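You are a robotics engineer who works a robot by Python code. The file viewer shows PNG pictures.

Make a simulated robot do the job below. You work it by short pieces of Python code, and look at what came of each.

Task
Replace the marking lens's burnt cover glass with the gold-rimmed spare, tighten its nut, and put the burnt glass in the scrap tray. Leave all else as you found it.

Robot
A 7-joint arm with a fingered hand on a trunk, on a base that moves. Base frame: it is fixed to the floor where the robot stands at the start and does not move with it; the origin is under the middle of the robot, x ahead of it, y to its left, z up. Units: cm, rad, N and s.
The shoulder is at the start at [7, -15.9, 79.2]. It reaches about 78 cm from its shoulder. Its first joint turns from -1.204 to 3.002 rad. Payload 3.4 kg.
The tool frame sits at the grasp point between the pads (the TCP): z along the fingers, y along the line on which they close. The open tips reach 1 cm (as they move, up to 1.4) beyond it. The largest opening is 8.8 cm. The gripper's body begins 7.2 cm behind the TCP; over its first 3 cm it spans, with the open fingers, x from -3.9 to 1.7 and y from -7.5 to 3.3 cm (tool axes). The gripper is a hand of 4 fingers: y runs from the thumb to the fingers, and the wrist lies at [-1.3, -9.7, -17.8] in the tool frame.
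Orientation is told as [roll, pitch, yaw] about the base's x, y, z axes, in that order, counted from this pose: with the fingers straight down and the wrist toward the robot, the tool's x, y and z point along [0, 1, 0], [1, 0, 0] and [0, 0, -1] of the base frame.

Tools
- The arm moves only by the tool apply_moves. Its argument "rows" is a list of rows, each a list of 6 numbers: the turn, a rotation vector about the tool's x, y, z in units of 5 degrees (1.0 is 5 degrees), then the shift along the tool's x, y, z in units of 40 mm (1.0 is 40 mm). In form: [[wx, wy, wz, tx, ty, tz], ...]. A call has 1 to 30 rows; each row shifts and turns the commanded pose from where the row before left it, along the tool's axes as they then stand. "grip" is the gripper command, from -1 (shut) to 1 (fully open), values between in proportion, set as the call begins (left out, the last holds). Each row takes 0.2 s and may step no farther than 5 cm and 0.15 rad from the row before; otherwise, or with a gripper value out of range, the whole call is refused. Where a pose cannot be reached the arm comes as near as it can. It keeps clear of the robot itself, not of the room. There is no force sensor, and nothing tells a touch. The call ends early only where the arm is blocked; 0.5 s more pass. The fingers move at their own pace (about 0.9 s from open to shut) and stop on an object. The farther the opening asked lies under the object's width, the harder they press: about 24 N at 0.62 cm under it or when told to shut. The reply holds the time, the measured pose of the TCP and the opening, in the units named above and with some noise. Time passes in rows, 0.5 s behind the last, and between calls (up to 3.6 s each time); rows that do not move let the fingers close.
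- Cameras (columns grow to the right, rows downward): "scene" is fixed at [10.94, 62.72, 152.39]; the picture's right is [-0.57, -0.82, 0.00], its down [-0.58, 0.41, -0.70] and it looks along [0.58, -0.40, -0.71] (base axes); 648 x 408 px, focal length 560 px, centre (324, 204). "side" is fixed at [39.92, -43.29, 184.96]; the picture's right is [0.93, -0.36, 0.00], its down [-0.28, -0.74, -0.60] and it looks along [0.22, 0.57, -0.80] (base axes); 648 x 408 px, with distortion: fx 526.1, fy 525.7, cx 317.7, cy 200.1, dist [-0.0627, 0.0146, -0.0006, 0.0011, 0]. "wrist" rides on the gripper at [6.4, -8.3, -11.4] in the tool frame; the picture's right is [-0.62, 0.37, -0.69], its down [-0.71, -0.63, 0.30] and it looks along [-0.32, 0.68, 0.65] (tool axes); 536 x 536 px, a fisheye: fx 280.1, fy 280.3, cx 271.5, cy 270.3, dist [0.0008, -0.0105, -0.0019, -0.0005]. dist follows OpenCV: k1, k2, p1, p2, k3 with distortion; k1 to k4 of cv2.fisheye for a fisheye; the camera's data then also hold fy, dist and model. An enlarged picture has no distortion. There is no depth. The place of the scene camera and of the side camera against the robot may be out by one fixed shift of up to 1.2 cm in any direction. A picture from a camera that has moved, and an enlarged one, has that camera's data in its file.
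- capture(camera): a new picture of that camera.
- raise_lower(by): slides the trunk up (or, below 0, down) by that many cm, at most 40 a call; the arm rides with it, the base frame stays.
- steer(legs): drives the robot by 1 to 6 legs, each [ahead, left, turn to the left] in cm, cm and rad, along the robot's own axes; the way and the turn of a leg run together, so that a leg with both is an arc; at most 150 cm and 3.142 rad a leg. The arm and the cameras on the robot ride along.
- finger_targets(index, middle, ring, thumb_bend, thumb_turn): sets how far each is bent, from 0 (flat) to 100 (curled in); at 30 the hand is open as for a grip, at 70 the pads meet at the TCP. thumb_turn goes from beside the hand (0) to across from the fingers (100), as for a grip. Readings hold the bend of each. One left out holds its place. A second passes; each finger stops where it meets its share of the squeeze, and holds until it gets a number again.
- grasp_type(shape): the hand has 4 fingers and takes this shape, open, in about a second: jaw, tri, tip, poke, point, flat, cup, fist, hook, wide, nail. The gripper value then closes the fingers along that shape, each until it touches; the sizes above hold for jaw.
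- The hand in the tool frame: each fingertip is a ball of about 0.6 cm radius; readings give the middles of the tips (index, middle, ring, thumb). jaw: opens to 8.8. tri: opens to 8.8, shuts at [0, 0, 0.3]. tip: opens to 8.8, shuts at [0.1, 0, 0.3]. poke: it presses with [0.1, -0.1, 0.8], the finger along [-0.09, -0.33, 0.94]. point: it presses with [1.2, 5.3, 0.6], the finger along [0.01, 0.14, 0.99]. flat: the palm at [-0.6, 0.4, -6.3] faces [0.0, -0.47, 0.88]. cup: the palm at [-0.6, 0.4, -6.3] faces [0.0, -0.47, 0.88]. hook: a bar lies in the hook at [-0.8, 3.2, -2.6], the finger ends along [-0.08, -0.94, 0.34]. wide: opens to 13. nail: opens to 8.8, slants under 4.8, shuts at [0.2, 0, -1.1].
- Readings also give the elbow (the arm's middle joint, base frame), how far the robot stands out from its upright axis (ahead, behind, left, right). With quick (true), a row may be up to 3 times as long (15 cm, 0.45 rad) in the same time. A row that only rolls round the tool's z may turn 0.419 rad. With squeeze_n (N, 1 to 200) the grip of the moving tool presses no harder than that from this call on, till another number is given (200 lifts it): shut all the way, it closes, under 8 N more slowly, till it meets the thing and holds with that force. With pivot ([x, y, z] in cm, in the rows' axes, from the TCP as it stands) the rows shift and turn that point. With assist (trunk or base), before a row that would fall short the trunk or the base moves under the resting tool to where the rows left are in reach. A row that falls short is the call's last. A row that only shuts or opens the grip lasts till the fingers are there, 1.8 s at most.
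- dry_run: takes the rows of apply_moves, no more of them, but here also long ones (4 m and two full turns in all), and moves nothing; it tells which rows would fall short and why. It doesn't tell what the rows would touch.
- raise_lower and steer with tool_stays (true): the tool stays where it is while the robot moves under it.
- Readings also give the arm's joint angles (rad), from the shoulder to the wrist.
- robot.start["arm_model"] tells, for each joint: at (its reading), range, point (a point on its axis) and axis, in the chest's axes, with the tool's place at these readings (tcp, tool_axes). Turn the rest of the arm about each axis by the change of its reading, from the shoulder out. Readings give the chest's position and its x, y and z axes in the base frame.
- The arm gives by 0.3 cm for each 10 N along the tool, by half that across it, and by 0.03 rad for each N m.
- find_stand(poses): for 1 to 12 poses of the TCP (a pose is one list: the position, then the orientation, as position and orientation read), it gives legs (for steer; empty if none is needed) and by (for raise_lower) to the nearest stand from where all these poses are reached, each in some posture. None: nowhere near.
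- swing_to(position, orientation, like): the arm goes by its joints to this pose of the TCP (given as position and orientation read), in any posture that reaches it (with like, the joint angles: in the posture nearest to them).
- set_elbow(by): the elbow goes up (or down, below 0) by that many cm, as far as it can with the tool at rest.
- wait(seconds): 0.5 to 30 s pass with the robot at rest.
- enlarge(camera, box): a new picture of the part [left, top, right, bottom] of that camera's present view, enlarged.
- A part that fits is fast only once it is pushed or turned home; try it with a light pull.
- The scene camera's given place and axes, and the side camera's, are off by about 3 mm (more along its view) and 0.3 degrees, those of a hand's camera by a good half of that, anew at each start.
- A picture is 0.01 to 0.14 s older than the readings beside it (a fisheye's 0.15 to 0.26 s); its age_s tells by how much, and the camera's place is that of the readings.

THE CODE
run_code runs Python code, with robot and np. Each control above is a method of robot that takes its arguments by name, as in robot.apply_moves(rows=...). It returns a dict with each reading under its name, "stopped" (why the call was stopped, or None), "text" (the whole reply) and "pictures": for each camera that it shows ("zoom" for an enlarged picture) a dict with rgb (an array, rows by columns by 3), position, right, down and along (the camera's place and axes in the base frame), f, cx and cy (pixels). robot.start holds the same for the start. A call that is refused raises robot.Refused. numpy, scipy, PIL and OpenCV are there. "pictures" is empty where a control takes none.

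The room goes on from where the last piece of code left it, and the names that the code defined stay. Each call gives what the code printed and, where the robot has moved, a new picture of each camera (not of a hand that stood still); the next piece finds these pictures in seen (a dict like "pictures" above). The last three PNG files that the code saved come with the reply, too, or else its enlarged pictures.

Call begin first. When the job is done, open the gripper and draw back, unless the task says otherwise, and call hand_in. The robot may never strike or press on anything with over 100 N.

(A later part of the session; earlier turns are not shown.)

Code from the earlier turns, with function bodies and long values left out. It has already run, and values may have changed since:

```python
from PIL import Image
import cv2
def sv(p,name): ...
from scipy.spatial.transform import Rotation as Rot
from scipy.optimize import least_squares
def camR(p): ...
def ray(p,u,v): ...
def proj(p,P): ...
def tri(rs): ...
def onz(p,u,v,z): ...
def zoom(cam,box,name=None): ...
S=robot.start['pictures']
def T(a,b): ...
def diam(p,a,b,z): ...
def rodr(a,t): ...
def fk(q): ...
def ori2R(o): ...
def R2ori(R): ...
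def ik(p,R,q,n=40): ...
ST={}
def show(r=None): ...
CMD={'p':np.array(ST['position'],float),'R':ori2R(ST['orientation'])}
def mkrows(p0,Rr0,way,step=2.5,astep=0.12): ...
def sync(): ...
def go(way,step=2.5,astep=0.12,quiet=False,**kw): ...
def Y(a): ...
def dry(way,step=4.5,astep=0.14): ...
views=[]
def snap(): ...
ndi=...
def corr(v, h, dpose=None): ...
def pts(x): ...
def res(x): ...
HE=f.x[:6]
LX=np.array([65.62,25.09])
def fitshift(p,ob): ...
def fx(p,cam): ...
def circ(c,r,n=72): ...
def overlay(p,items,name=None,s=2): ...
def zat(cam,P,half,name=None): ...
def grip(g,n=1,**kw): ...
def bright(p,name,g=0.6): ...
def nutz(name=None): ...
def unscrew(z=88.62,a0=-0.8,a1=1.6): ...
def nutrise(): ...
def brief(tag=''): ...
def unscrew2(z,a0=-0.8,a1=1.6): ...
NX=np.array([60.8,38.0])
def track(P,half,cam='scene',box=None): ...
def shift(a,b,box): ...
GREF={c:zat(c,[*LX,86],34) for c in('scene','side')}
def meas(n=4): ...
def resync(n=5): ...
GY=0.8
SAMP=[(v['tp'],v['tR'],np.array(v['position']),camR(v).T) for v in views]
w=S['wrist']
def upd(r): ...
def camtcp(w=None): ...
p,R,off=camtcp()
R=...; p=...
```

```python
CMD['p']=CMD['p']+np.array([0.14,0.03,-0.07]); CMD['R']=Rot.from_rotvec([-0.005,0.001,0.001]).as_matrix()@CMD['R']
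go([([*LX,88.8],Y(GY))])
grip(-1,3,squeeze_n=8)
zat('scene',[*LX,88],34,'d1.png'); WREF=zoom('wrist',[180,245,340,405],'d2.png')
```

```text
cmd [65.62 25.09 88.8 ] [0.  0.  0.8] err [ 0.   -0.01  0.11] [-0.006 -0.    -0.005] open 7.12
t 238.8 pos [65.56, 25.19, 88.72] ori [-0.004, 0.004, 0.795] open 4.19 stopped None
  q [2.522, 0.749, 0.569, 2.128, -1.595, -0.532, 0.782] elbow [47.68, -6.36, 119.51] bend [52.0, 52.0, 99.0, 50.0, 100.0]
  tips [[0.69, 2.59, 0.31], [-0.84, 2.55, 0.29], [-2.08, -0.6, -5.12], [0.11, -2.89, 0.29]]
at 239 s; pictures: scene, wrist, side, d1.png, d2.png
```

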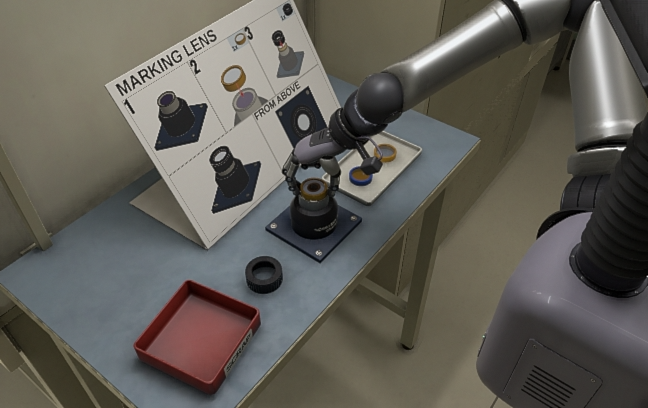

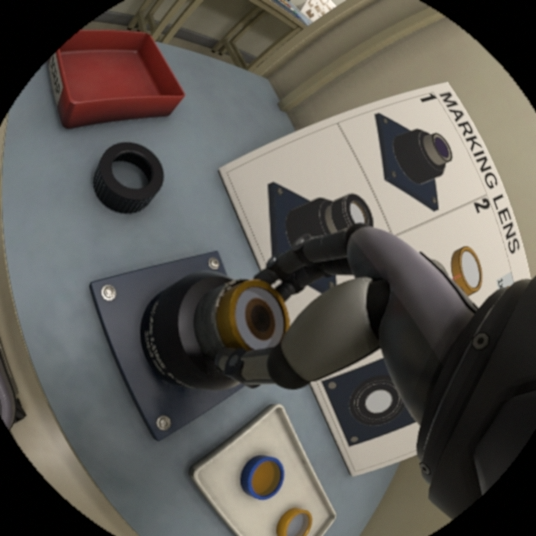

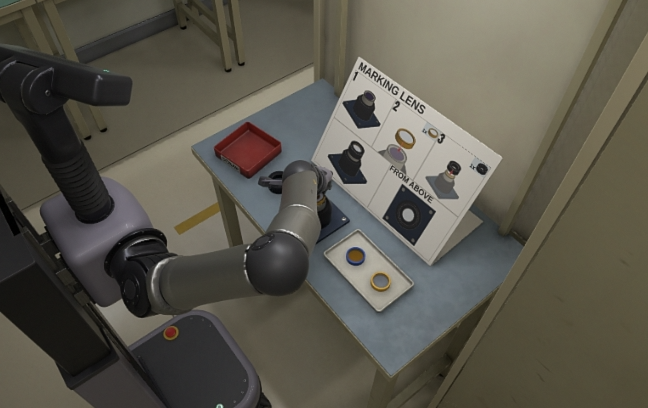

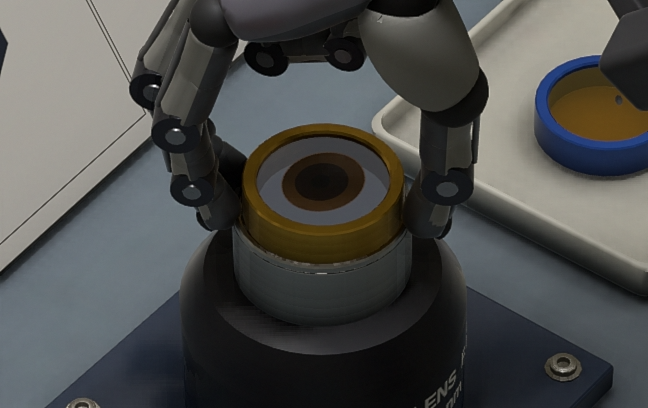

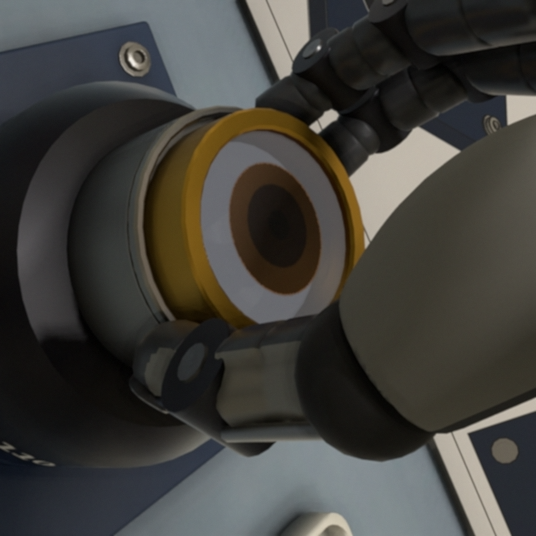

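```python
go([([*LX,89.6],Y(GY))],step=0.2); zat('scene',[*LX,88],34,'d1.png'); show()
go([([*LX,92],Y(GY))],step=0.6); zat('scene',[*LX,89],34,'d2.png'); WH=zoom('wrist',[180,245,340,405],'d3.png'); show()
```

```text
cmd [65.62 25.09 89.6 ] [0.  0.  0.8] err [-0.04  0.12 -0.  ] [-0.006 -0.    -0.005] open 3.63
t 240.2 pos [65.58, 25.21, 89.6] ori [-0.004, 0.004, 0.795] open 3.63 stopped None
  q [2.539, 0.754, 0.578, 2.126, -1.559, -0.546, 0.752] elbow [47.76, -6.47, 119.62] bend [55.0, 55.0, 100.0, 52.0, 100.0]
  tips [[0.68, 2.32, 0.33], [-0.75, 2.34, 0.31], [-2.07, -0.41, -5.48], [0.02, -2.63, 0.19]]
cmd [65.62 25.09 92.  ] [0.  0.  0.8] err [-0.08  0.19 -0.15] [-0.005  0.001 -0.005] open 3.62
t 241.5 pos [65.54, 25.28, 91.85] ori [-0.003, 0.004, 0.795] open 3.62 stopped None
  q [2.571, 0.777, 0.627, 2.107, -1.457, -0.614, 0.668] elbow [46.79, -6.85, 119.96] bend [55.0, 55.0, 100.0, 52.0, 100.0]
  tips [[0.68, 2.32, 0.33], [-0.75, 2.34, 0.31], [-2.09, -0.37, -5.51], [0.02, -2.63, 0.19]]
at 241 s; pictures: scene, wrist, side, d1.png, d2.png, d3.png
```

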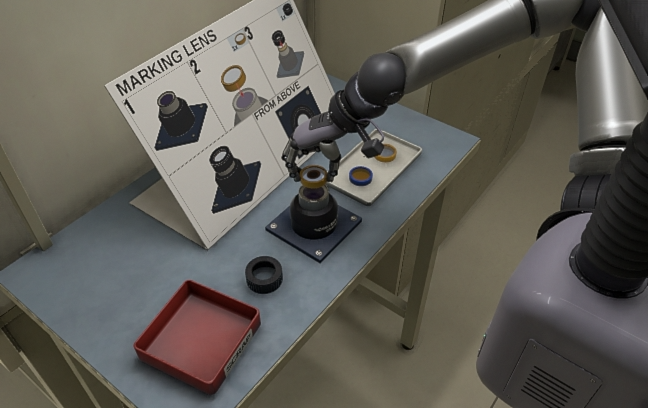

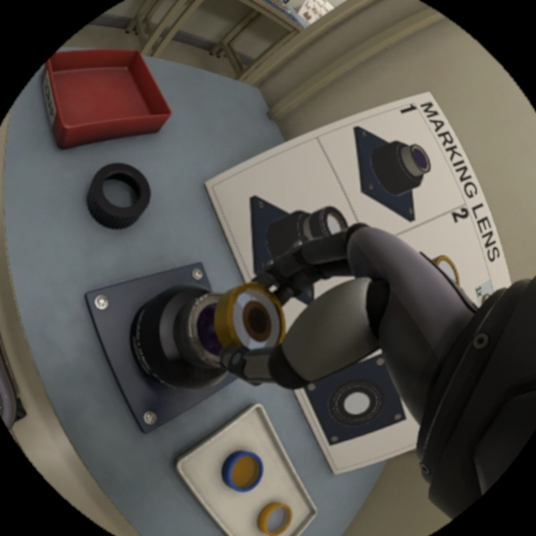

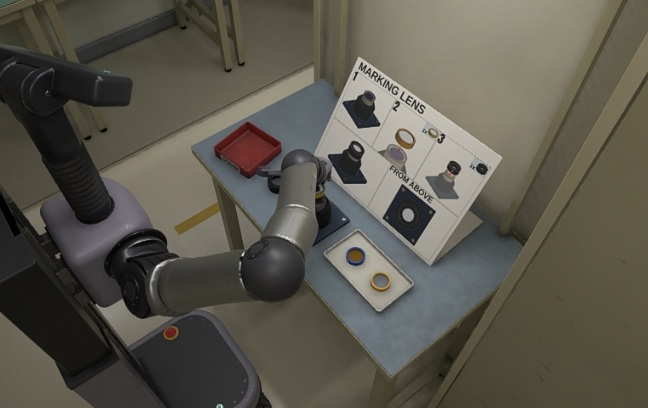

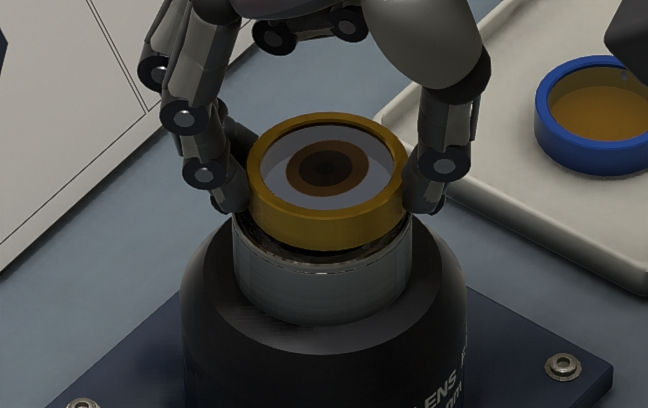

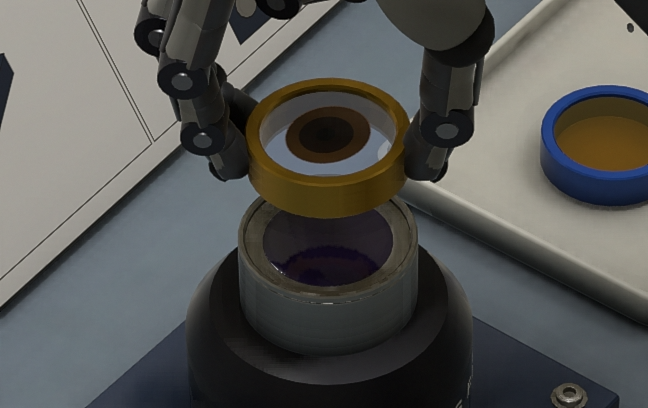

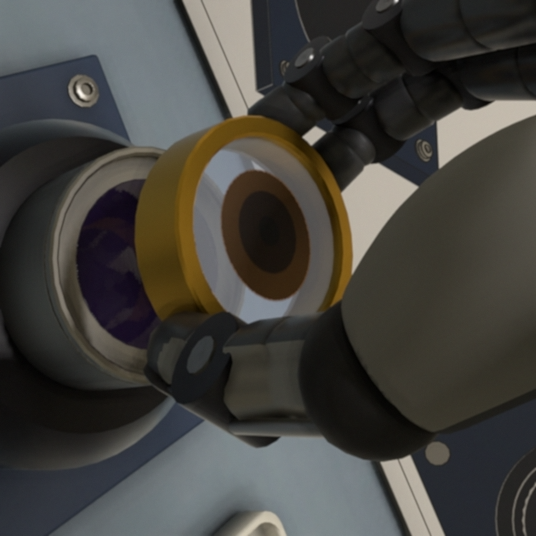

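```python
def tipsW():
    return CMD['p']+np.array(ST['fingertips'])@CMD['R'].T
def ball(p,c,r=0.6):
    t=np.linspace(0,2*np.pi,24); return c+r*(np.outer(np.cos(t),p['right'])+np.outer(np.sin(t),p['down']))
p=zat('scene',[*LX,90],34); T_=tipsW(); print(T_)
p['rgb']=((np.asarray(p['rgb'])/255.)**0.6*255)
overlay(p,[ball(p,T_[i]) for i in (0,1,3)]+[circ([*LX,87.7],2.44)],'d1.png')
p=fx(WH,'wrist'); p['rgb']=((np.asarray(p['rgb'])/255.)**0.6*255); pp,RR,_=camtcp(); T2=pp+np.array(ST['fingertips'])@RR.T
overlay(p,[ball(p,T2[i]) for i in (0,1,3)]+[circ([*LX,87.7],2.44)],'d2.png');
```

```text
[[66.749 27.228 91.67 ]
 [67.788 26.246 91.69 ]
 [66.861 23.368 97.51 ]
 [63.773 23.217 91.81 ]]
at 241 s; pictures: d1.png, d2.png
```

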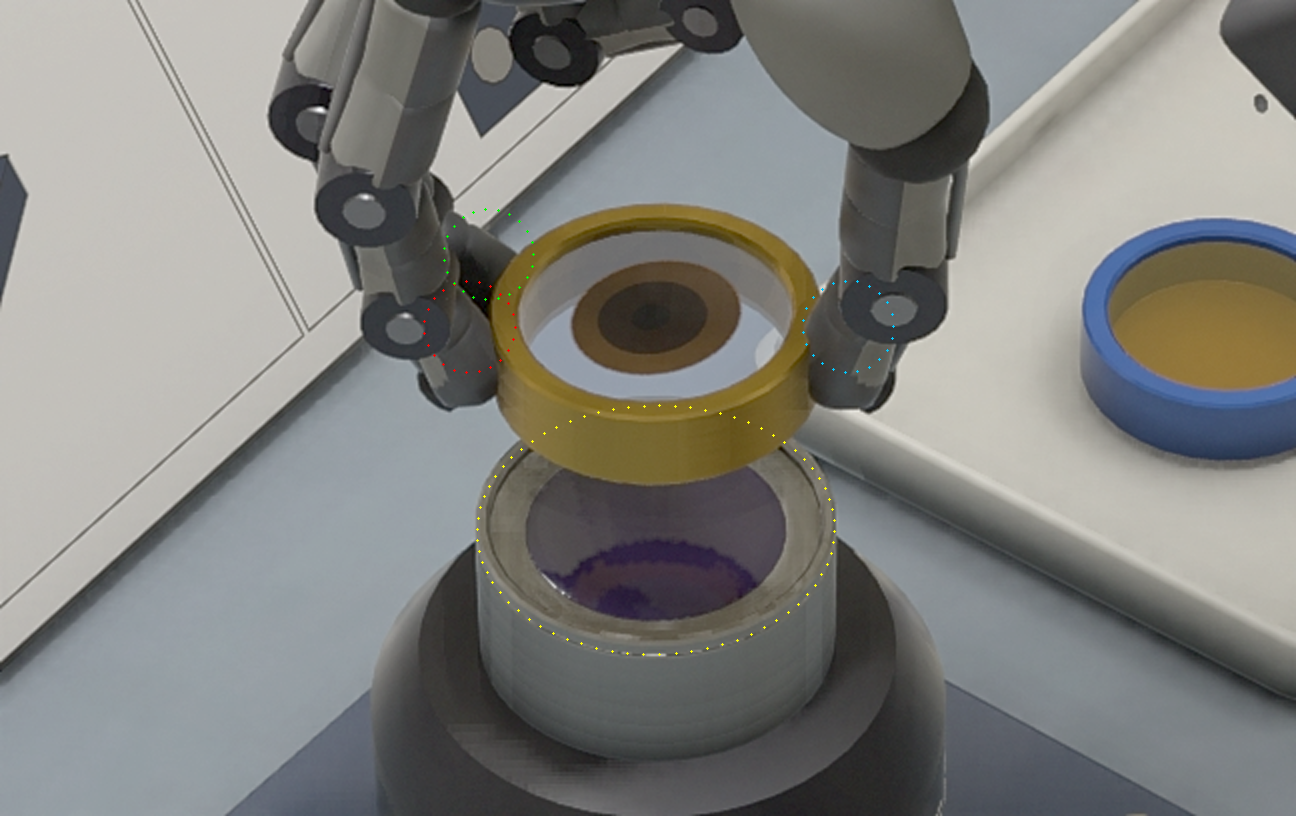

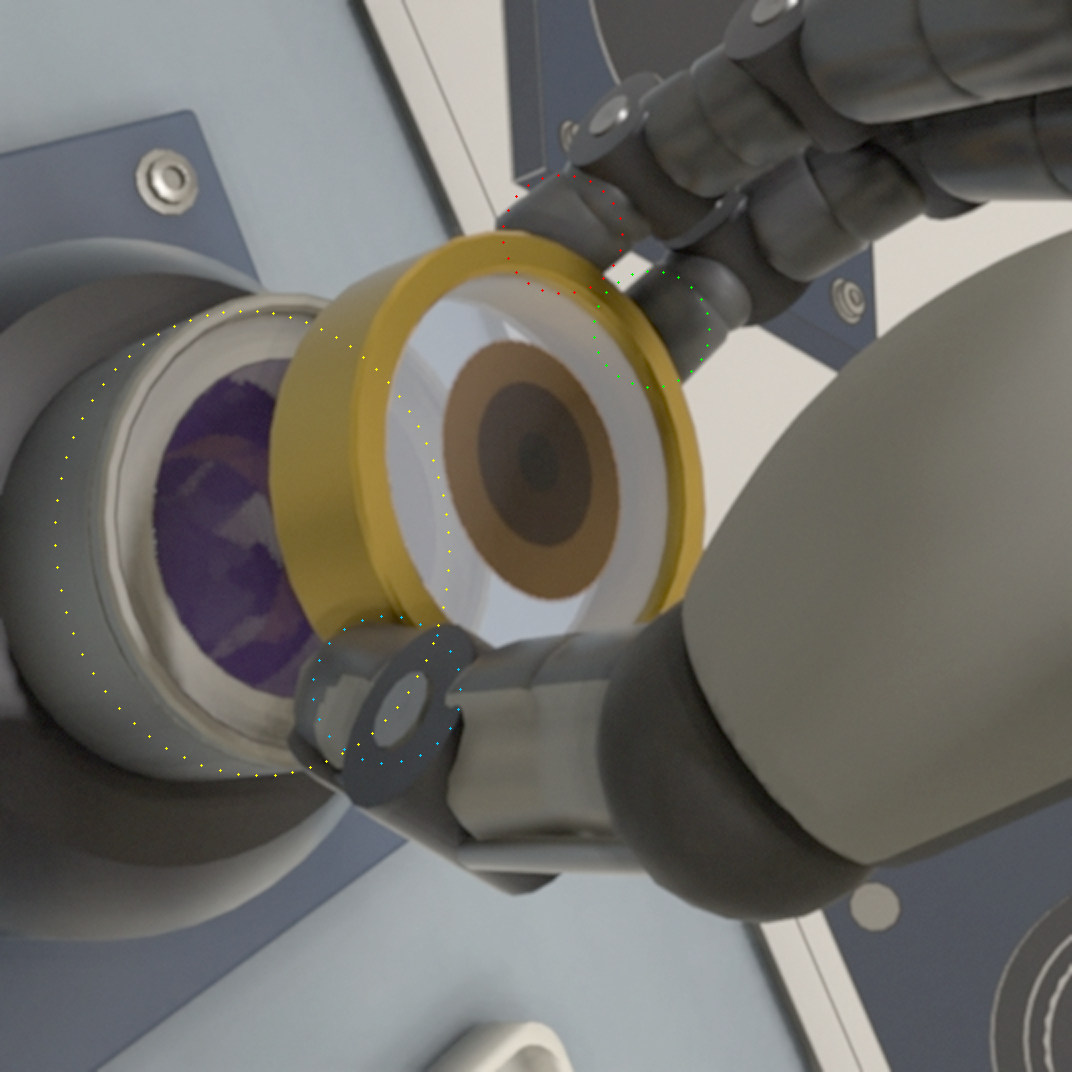

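```python
p=zat('scene',[*LX,90],34)
for z in (91.4,91.6,91.8,92.0): print(z,proj(p,[*LX,z])*2)
SX=np.array([56.5,51.3]); 
dry([([*LX,95],Y(GY)),([*SX,95],Y(0.9)),([*SX,81],Y(0.9))])
go([([*LX,95],Y(GY))],step=1.0)
go([([*SX,93],Y(0.9))],step=1.8)
go([([*SX,85],Y(0.9))],step=1.2); show()
p=zat('scene',[*SX,82],70); overlay(p,[circ([*SX,79.6],2.2),circ([*SX,84.7],2.2)],'d1.png');
```

```text
91.4 [[651.31  326.085]]
91.6 [[651.104 314.896]]
91.8 [[650.898 303.671]]
92.0 [[650.691 292.411]]
every row is in reach
fingertips at the last pose, as now bent (base frame): [[57.5, 53.6, 80.6], [58.6, 52.6, 80.6], [57.9, 49.7, 86.4], [54.9, 49.3, 80.7]]
cmd [65.62 25.09 95.  ] [0.  0.  0.8] err [-0.04 -0.07 -0.18] [-0.005  0.001 -0.005] open 3.62
cmd [56.5 51.3 93. ] [0.  0.  0.9] err [0.09 0.14 0.04] [-0.001 -0.002 -0.005] open 3.46
cmd [56.5 51.3 85. ] [0.  0.  0.9] err [0.08 0.13 0.08] [-0.    -0.002 -0.005] open 3.46
t 248.2 pos [56.58, 51.43, 85.08] ori [-0.002, -0.001, 0.895] open 3.46 stopped None
  q [2.304, -0.176, 0.824, 1.66, -1.522, -0.452, 1.293] elbow [47.39, 19.69, 120.07] bend [54.0, 54.0, 100.0, 53.0, 100.0]
  tips [[0.68, 2.32, 0.33], [-0.75, 2.34, 0.31], [-2.09, -0.37, -5.51], [-0.01, -2.6, 0.3]]
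at 248 s; pictures: scene, wrist, side, d1.png
```

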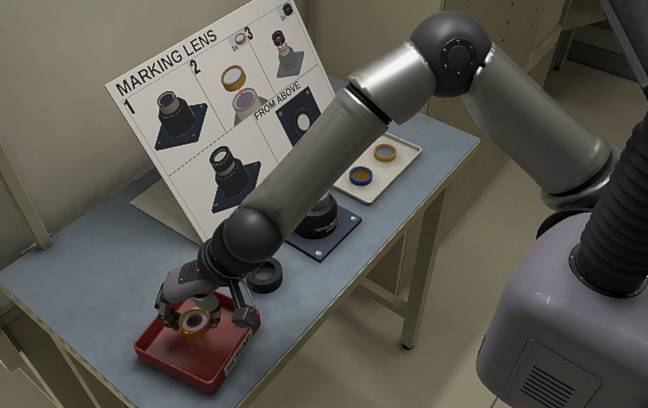

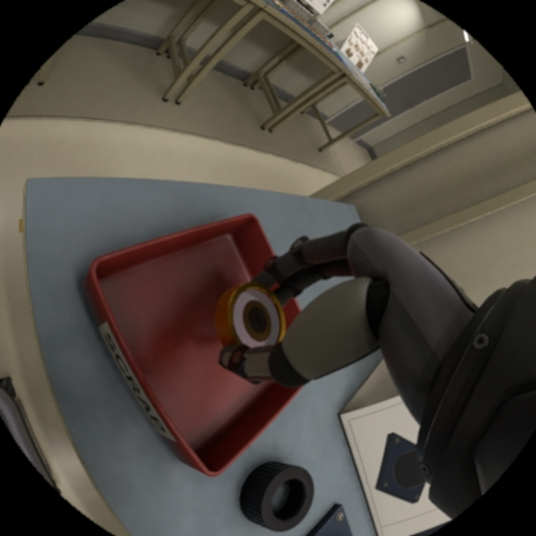

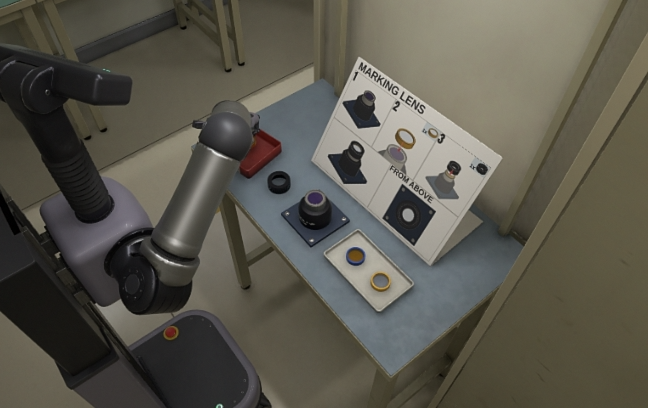

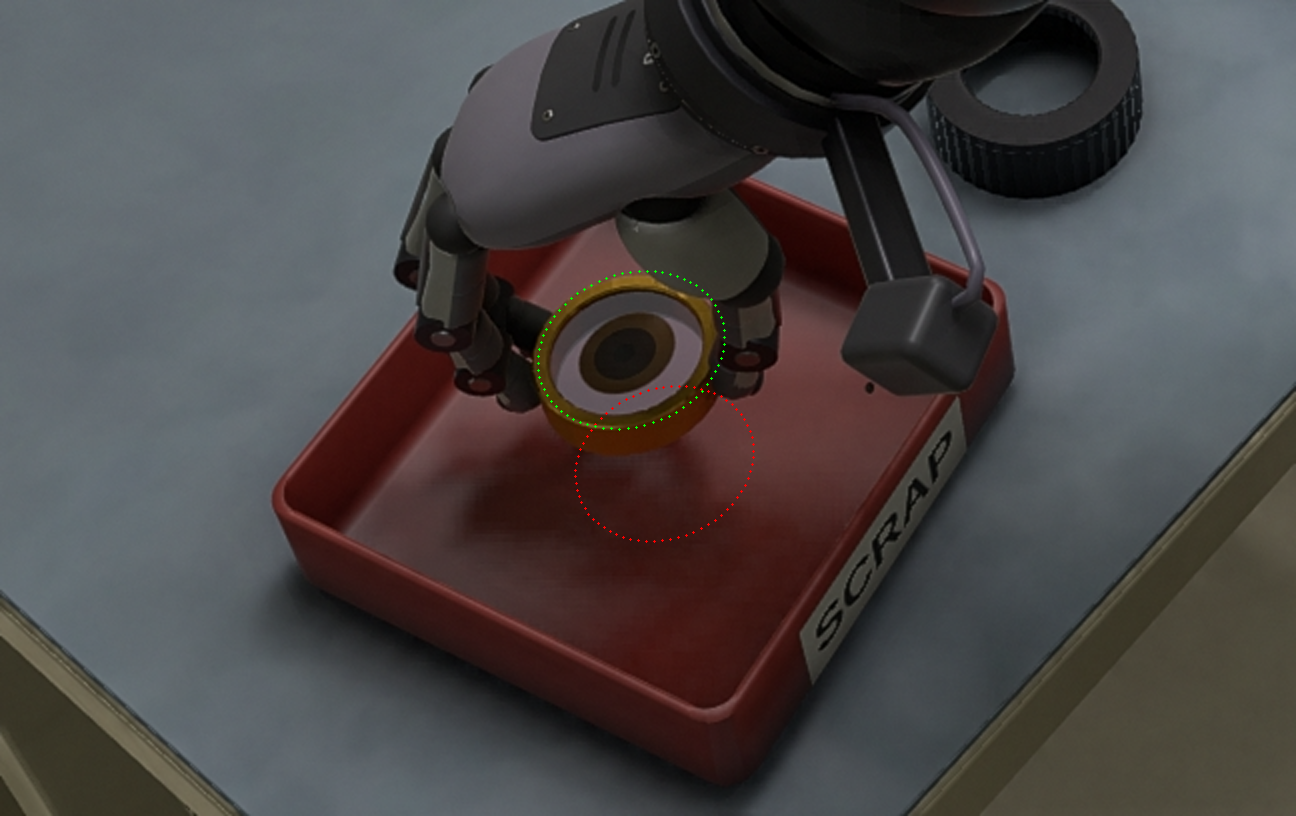

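```python
go([([*SX,82.0],Y(0.9))],step=0.7); upd(robot.wait(seconds=0.5))
pa=zat('scene',[*SX,81],40); sc_=(proj(pa,[*SX,80])-proj(pa,[*SX,81]))[0,1]; prev=0
c=proj(pa,[*SX,81.6])[0].astype(int); bx=(c[0]-45,c[1]-30,c[0]+45,c[1]+45)
for z in [81.7,81.5,81.35,81.2,81.05,80.9]:
    go([([*SX,z],Y(0.9))],quiet=True); upd(robot.wait(seconds=0.5)); pb=zat('scene',[*SX,81],40)
    d,cc=shift(pa,pb,bx); print(z,ST['position'],d/sc_,cc)
    if d[1]/sc_-prev<0.08: break
    prev=d[1]/sc_
sv(pb,'d1.png')
```

```text
cmd [56.5 51.3 82. ] [0.  0.  0.9] err [0.07 0.26 0.17] [-0.    -0.002 -0.005] open 3.46
81.7 [56.5, 51.55, 81.84] [0.006 0.204] 0.99339414
81.5 [56.5, 51.37, 81.53] [0.275 0.464] 0.99032235
81.35 [56.52, 51.3, 81.46] [0.433 0.502] 0.985794
at 254 s; pictures: scene, wrist, side, d1.png
```

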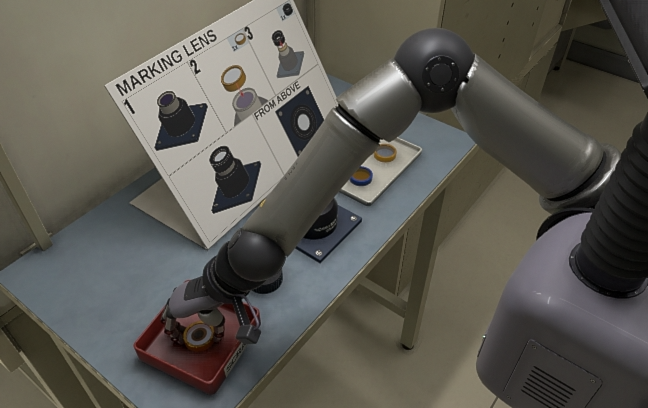

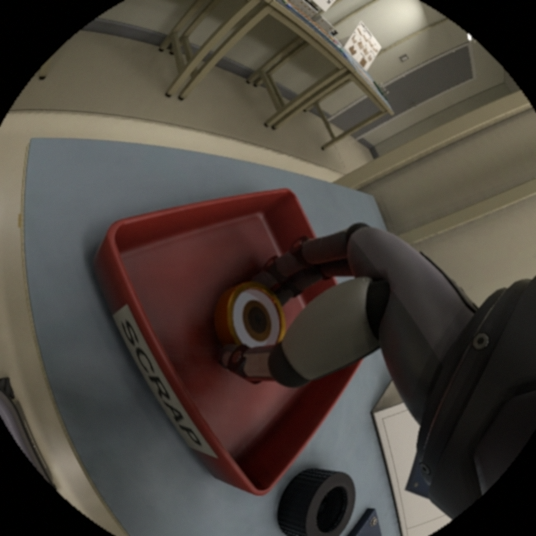

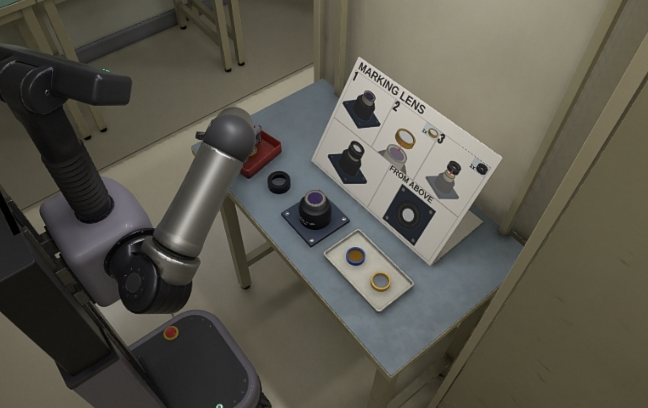

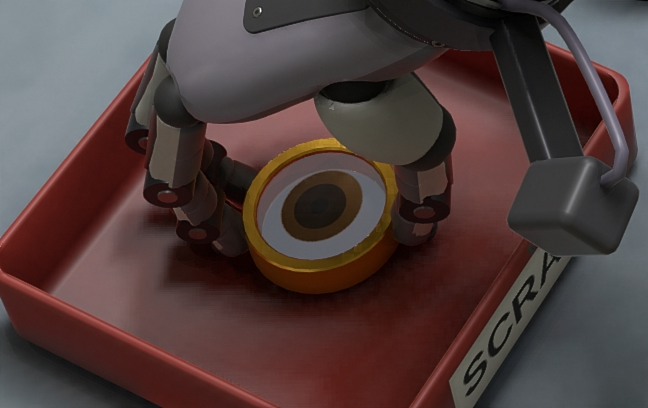

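```python
grip(0.35,2); zat('scene',[*SX,81],40,'d1.png')
go([([*SX,86],Y(0.9))],step=1.0); go([([*SX,99],Y(0.9))])
upd(robot.grasp_type(shape='tri'))
GX=np.array([72.94,3.26])
go([([63,30,100],Y(0.6)),([72,6,96],Y(0.3))]); show()
zat('scene',[*SX,81],60,'d2.png')
```

```text
t 256.2 pos [56.54, 51.3, 81.44] ori [-0.003, 0.0, 0.896] open 5.93 stopped None
  q [2.231, -0.216, 0.777, 1.651, -1.707, -0.422, 1.466] elbow [48.35, 20.77, 118.07] bend [44.0, 43.0, 95.0, 43.0, 99.0]
  tips [[0.67, 3.57, 0.4], [-0.84, 3.61, 0.33], [-2.06, -0.61, -4.51], [-0.02, -3.58, 0.28]]
cmd [56.5 51.3 86. ] [0.  0.  0.9] err [ 0.14 -0.02 -0.04] [-0.002 -0.002 -0.004] open 6.13
cmd [56.5 51.3 99. ] [0.  0.  0.9] err [-0.2   0.   -0.17] [-0.002 -0.002 -0.004] open 6.13
cmd [72.  6. 96.] [0.  0.  0.3] err [-0.06  0.12  0.25] [-0.002  0.002 -0.001] open 8.52
t 265.9 pos [71.94, 6.12, 96.25] ori [-0.001, 0.002, 0.299] open 8.52 stopped None
  q [2.705, 1.354, 0.688, 1.981, -1.641, -1.159, 0.593] elbow [42.14, -17.69, 109.4] bend [31.0, 30.0, 95.0, 19.0, 98.0]
  tips [[0.76, 4.73, 0.24], [-0.81, 5.03, 0.31], [-2.06, -0.61, -4.51], [0.05, -4.96, 0.1]]
at 266 s; pictures: scene, wrist, side, d1.png, d2.png
```

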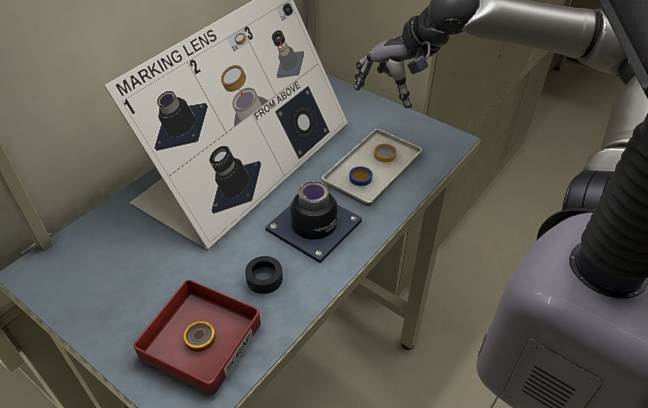

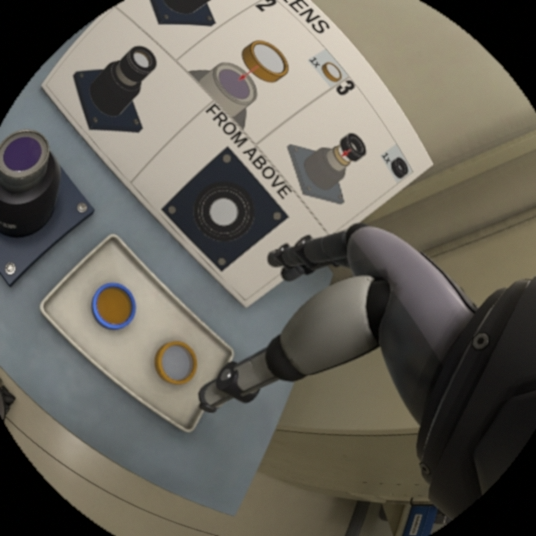

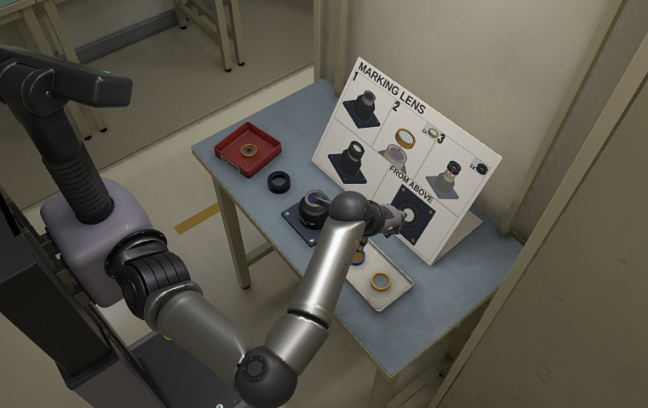

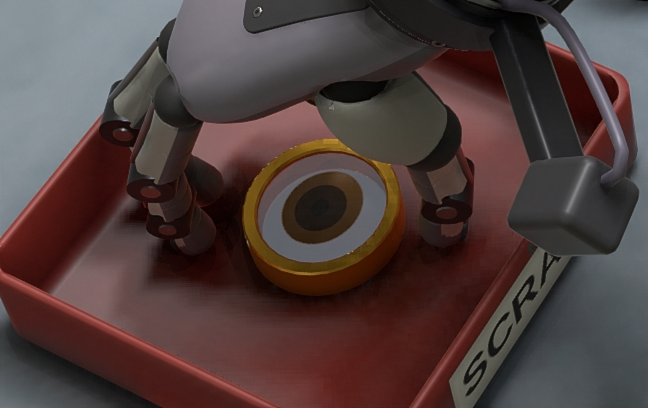

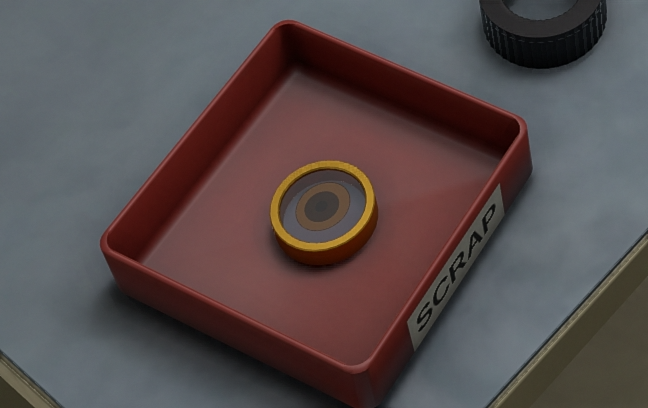

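```python
def goldmask(p):
    hsv=cv2.cvtColor(cv2.GaussianBlur(np.asarray(p['rgb']).astype(np.uint8),(0,0),0.8),cv2.COLOR_RGB2HSV).astype(int)
    return (hsv[...,0]>=14)&(hsv[...,0]<=28)&(hsv[...,1]>130)&(hsv[...,2]>35)
def ringpts(p,c0):
    m=ndi.binary_opening(goldmask(p),iterations=1); lab,n=ndi.label(m); uv=proj(p,circ(c0,2.1)).round().astype(int)
    uv=uv[(uv[:,0]>=0)&(uv[:,1]>=0)&(uv[:,0]<m.shape[1])&(uv[:,1]<m.shape[0])]
    ids=lab[uv[:,1],uv[:,0]]; ids=ids[ids>0]; k=np.bincount(ids).argmax(); m=ndi.binary_fill_holes(lab==k)
    cs,_=cv2.findContours(m.astype(np.uint8),cv2.RETR_EXTERNAL,cv2.CHAIN_APPROX_NONE); C=max(cs,key=len)
    H=cv2.convexHull(C); keep=[q for q in C[::3,0] if abs(cv2.pointPolygonTest(H,(float(q[0]),float(q[1])),True))<1.5]
    return np.array(keep,float)
def cyl(c,n,r,h):
    n=n/np.linalg.norm(n); a=np.cross(n,[1,0,0]); a/=np.linalg.norm(a); b=np.cross(n,a); t=np.linspace(0,2*np.pi,90,endpoint=False)
    T=c+r*(np.outer(np.cos(t),a)+np.outer(np.sin(t),b)); return np.vstack([T,T-h*n])
def sil_res(p,P,E):
    from scipy.spatial import ConvexHull
    eq=ConvexHull(proj(p,P)).equations; return (E@eq[:,:2].T+eq[:,2]).max(1)+0.5
gv=[]
for pos,yw in [([*GX,86],0.3),([*GX,86],1.1),([*GX,86],-0.5)]:
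    go([(pos,Y(yw))]); upd(robot.wait(seconds=0.5)); p=zat('wrist',[*GX,81],50); gv.append((p,ringpts(p,[*GX,81.3])))
def rs(x): return np.concatenate([sil_res(p,cyl(x[:3],np.array([0,0,1.]),x[3],x[4]),E) for p,E in gv])
g=least_squares(rs,[*GX,81.3,2.2,1.2],loss='soft_l1'); print(g.x,np.std(g.fun))
for i,(p,E) in enumerate(gv):
    gi=least_squares(lambda x:sil_res(p,cyl(x[:3],np.array([0,0,1.]),2.2,g.x[4]),E),g.x[:3],loss='soft_l1'); print(gi.x,np.std(gi.fun))
    overlay(p,[cyl(g.x[:3],np.array([0,0,1.]),g.x[3],g.x[4])],'d%d.png'%(i+1),s=2 if i==0 else 1)
```

```text
cmd [72.94  3.26 86.  ] [0.  0.  0.3] err [-0.23 -0.01  0.25] [-0.002  0.002 -0.001] open 8.52
cmd [72.94  3.26 86.  ] [0.  0.  1.1] err [0.04 0.04 0.16] [ 0.007 -0.004 -0.   ] open 8.52
cmd [72.94  3.26 86.  ] [ 0.   0.  -0.5] err [-0.1  -0.    0.31] [-0.004 -0.005 -0.   ] open 8.52
[72.873  3.351 81.265  2.207  1.184] 2.82611718893054
[72.863  3.331 81.287] 1.103066223469558
[72.835  3.32  81.373] 1.005375697686863
[72.82   3.386 81.214] 1.457147080635925
at 274 s; pictures: scene, wrist, side, d1.png, d2.png, d3.png
```

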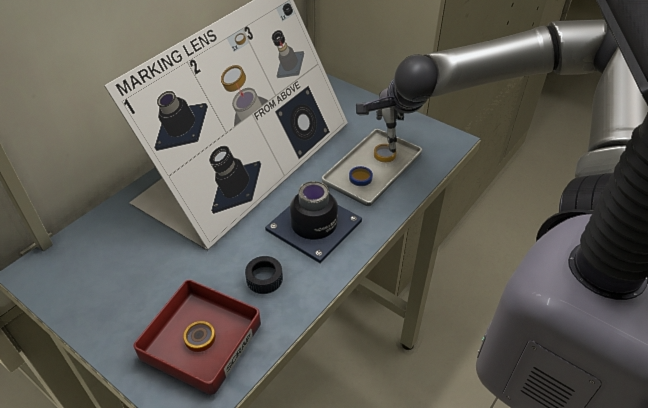

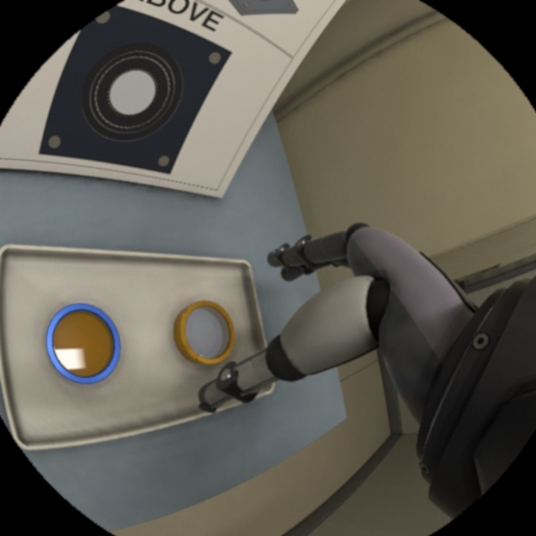

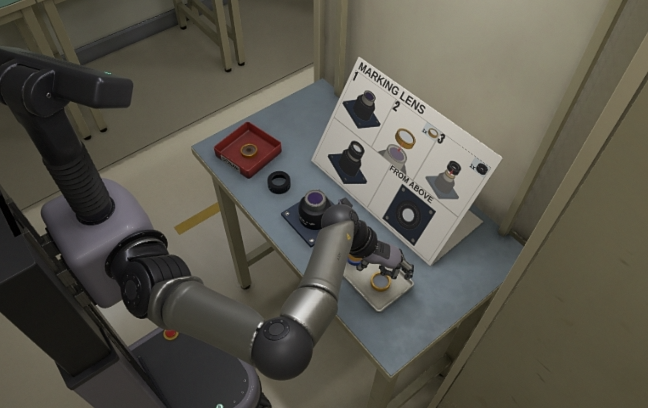

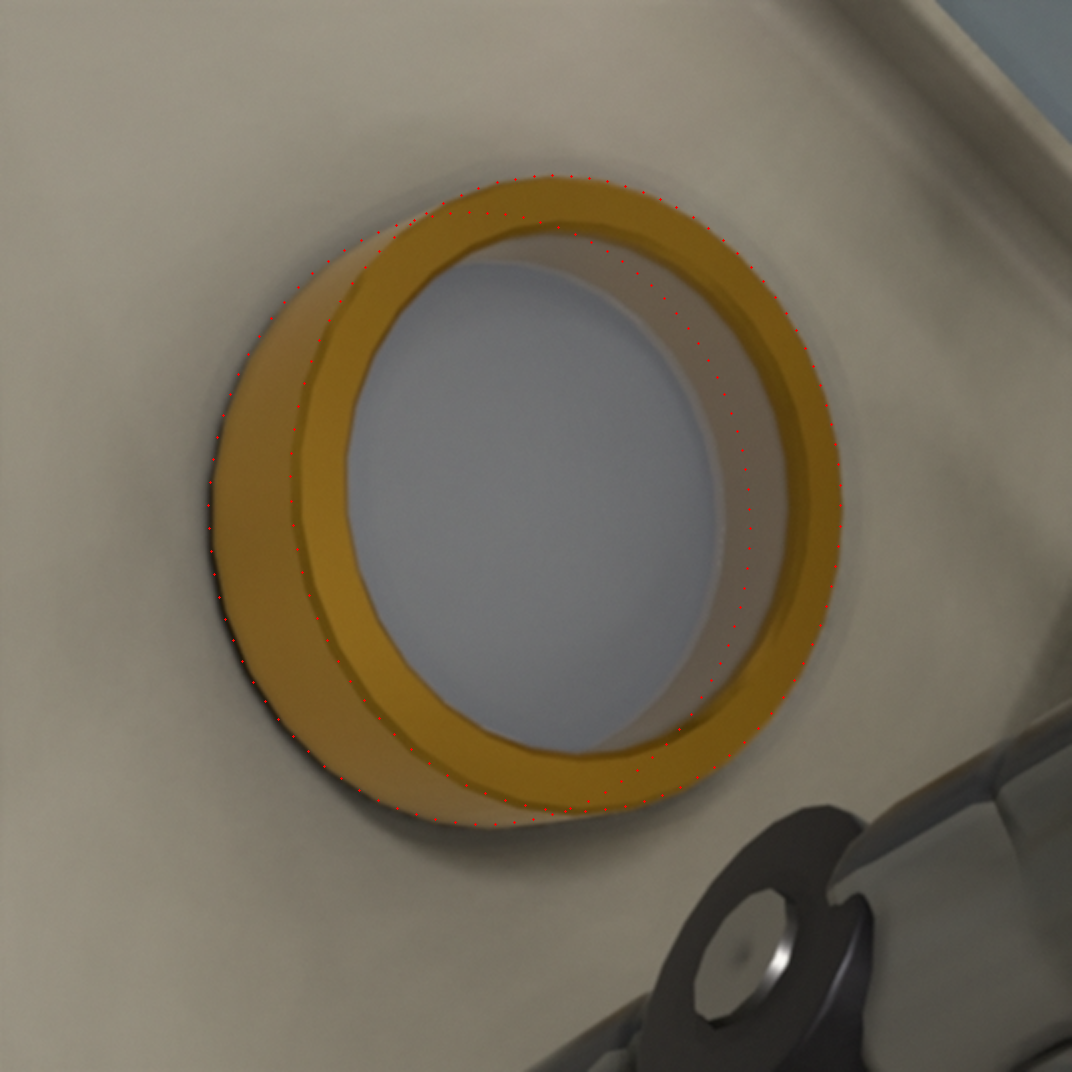

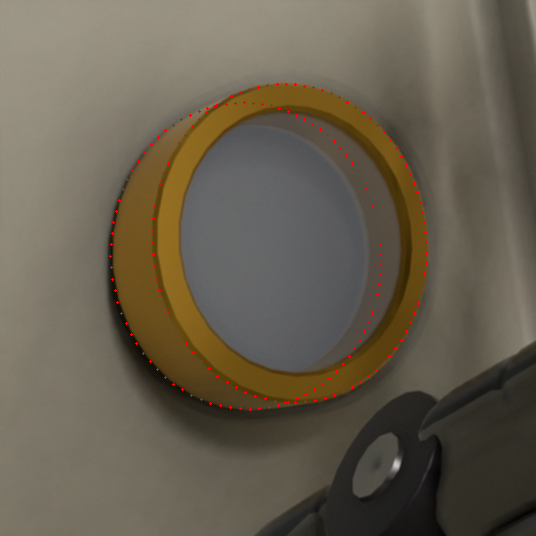

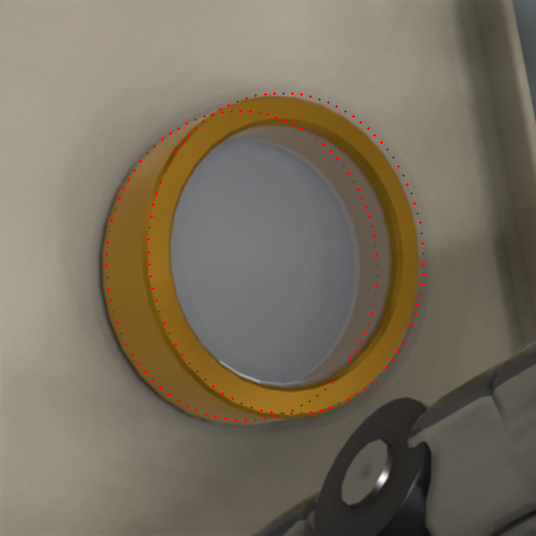

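```python
def toolcam(p):
    # picture's camera expressed in the tool frame, free of the readings' noise
    base=robot.capture(camera='wrist')['pictures']['wrist']
    Rc=Rot.from_matrix(np.array([s[1].T@s[3] for s in SAMP])).mean().as_matrix(); _,_,off=camtcp(base)
    return Rc,off
RC,OFF=toolcam(None); print(RC,OFF,len(SAMP))
WB=[180,245,340,405]
base=robot.capture(camera='wrist')['pictures']['wrist']; zz=zoom('wrist',WB); RZ=camR(base)@camR(zz).T  # zoom axes in camera axes
def intool(p):
    w=dict(p); R=Rot.from_rotvec(HE[3:6]).as_matrix()@RC@RZ
    w['position']=OFF+HE[:3]; w['right'],w['down'],w['along']=R[:,0],R[:,1],R[:,2]; return w
def topedge_fit(p,name=None,x0=(0,-0.1,0,0,0)):
    w=intool(p); E=ringpts(w,np.array(x0[:3],float))
    def P(x): return cyl(x[:3],np.array([x[3],x[4],-1.]),2.2,1.2)
    x=np.array(x0,float)
    for fs in (8,3,1.5): x=least_squares(lambda x:sil_res(w,P(x),E),x,loss='cauchy',f_scale=fs).x
    r=sil_res(w,P(x),E); print('ring top in tool',x[:3],'tilt',x[3:],'inliers',(abs(r)<2).sum(),len(r))
    if name:
        im=overlay(w,[P(x)],s=2)
        for u,v in E[abs(r)<2]: cv2.circle(im,(int(2*u),int(2*v)),1,(0,255,0),-1)
        Image.fromarray(im).save(name)
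    return x
topedge_fit(WREF,'d1.png',(0,0,-0.4,0,0)); topedge_fit(WH,'d2.png');
```

```text
[[-0.62  -0.715 -0.324]
 [ 0.369 -0.63   0.684]
 [-0.693  0.304  0.654]] [  6.379  -8.339 -11.307] 8
ring top in tool [-0.635  1.058  0.993] tilt [ 0.101 -0.109] inliers 102 147
ring top in tool [-0.284  0.078  0.191] tilt [-0.032 -0.015] inliers 126 146
at 274 s; pictures: d1.png, d2.png
```

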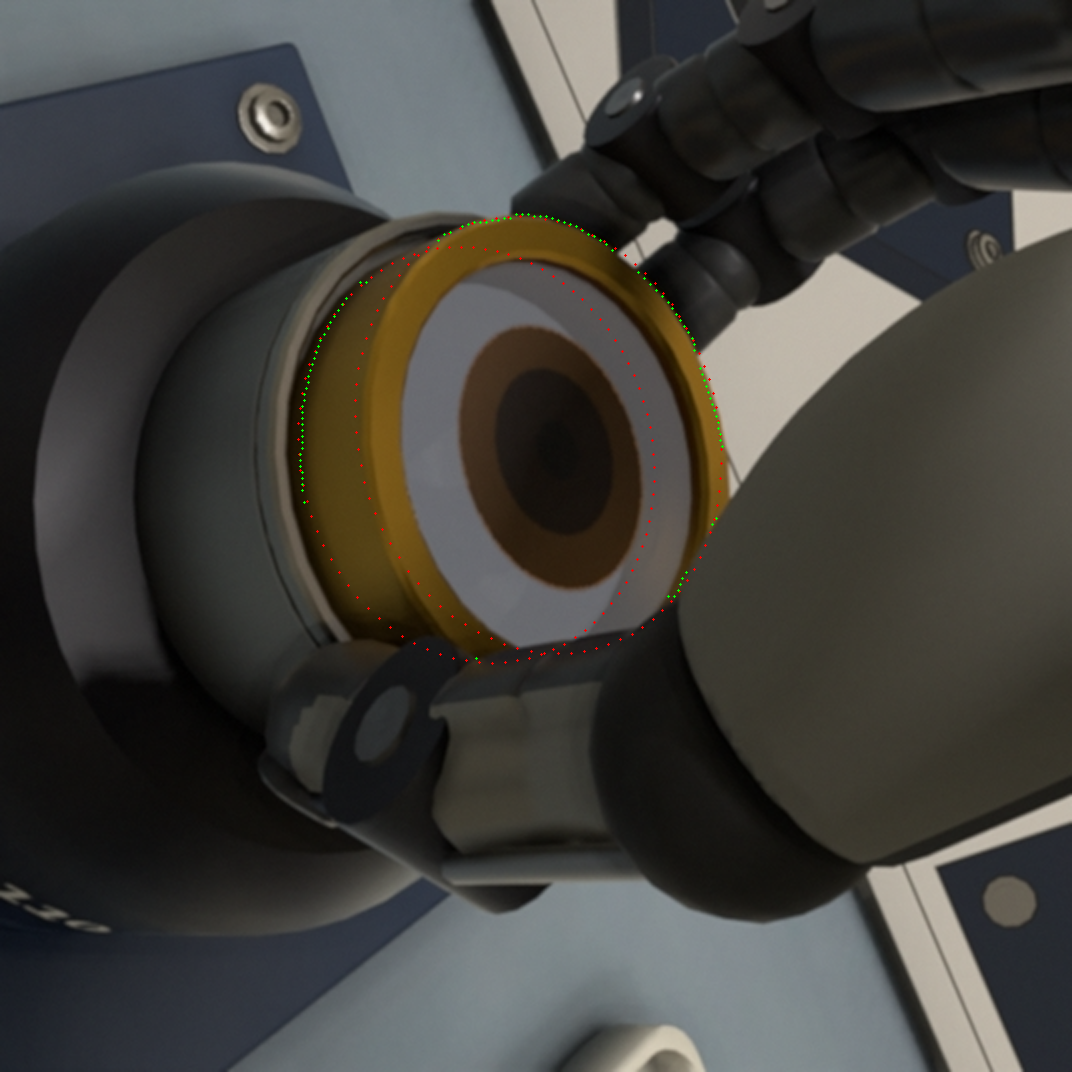

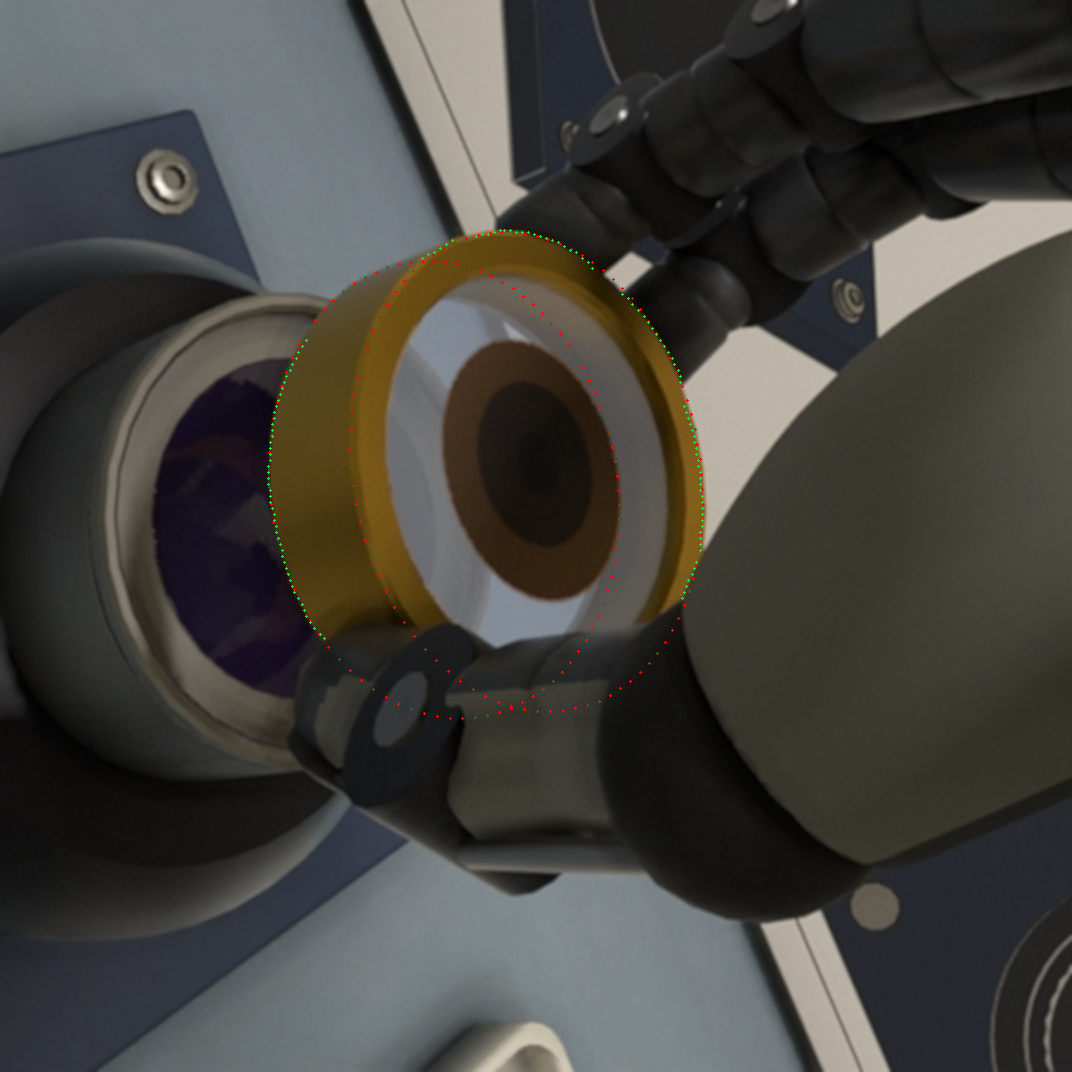

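```python
GX=np.array([72.85,3.35])
CMD['p']=CMD['p']+np.array([-0.09,0.03,0.2])
go([([*GX,84],Y(0.3))],grip=0.4); print(camtcp()[0])
go([([*GX,81.4],Y(0.3))],step=0.6); show(); print(camtcp()[0])
zat('scene',[*GX,81],34,'d1.png'); topedge_fit(zoom('wrist',WB),'d2.png');
```

```text
cmd [72.85  3.35 84.  ] [0.  0.  0.3] err [ 0.08  0.03 -0.01] [ 0.004 -0.004 -0.001] open 6.28
[73.116  3.463 83.979]
cmd [72.85  3.35 81.4 ] [0.  0.  0.3] err [0.04 0.02 0.14] [ 0.004 -0.004 -0.003] open 6.05
t 277.8 pos [72.89, 3.37, 81.54] ori [0.003, -0.005, 0.297] open 6.05 stopped None
  q [2.536, 1.468, 0.438, 1.99, -1.946, -0.822, 0.651] elbow [41.29, -18.42, 104.81] bend [42.0, 42.0, 95.0, 43.0, 99.0]
  tips [[0.71, 3.78, 0.31], [-0.78, 3.7, 0.32], [-2.15, -0.59, -4.61], [0.06, -3.78, 0.19]]
[72.884  3.482 81.528]
ring top in tool [-0.132  0.02   0.516] tilt [ 0.024 -0.021] inliers 176 209
at 278 s; pictures: scene, wrist, side, d1.png, d2.png
```

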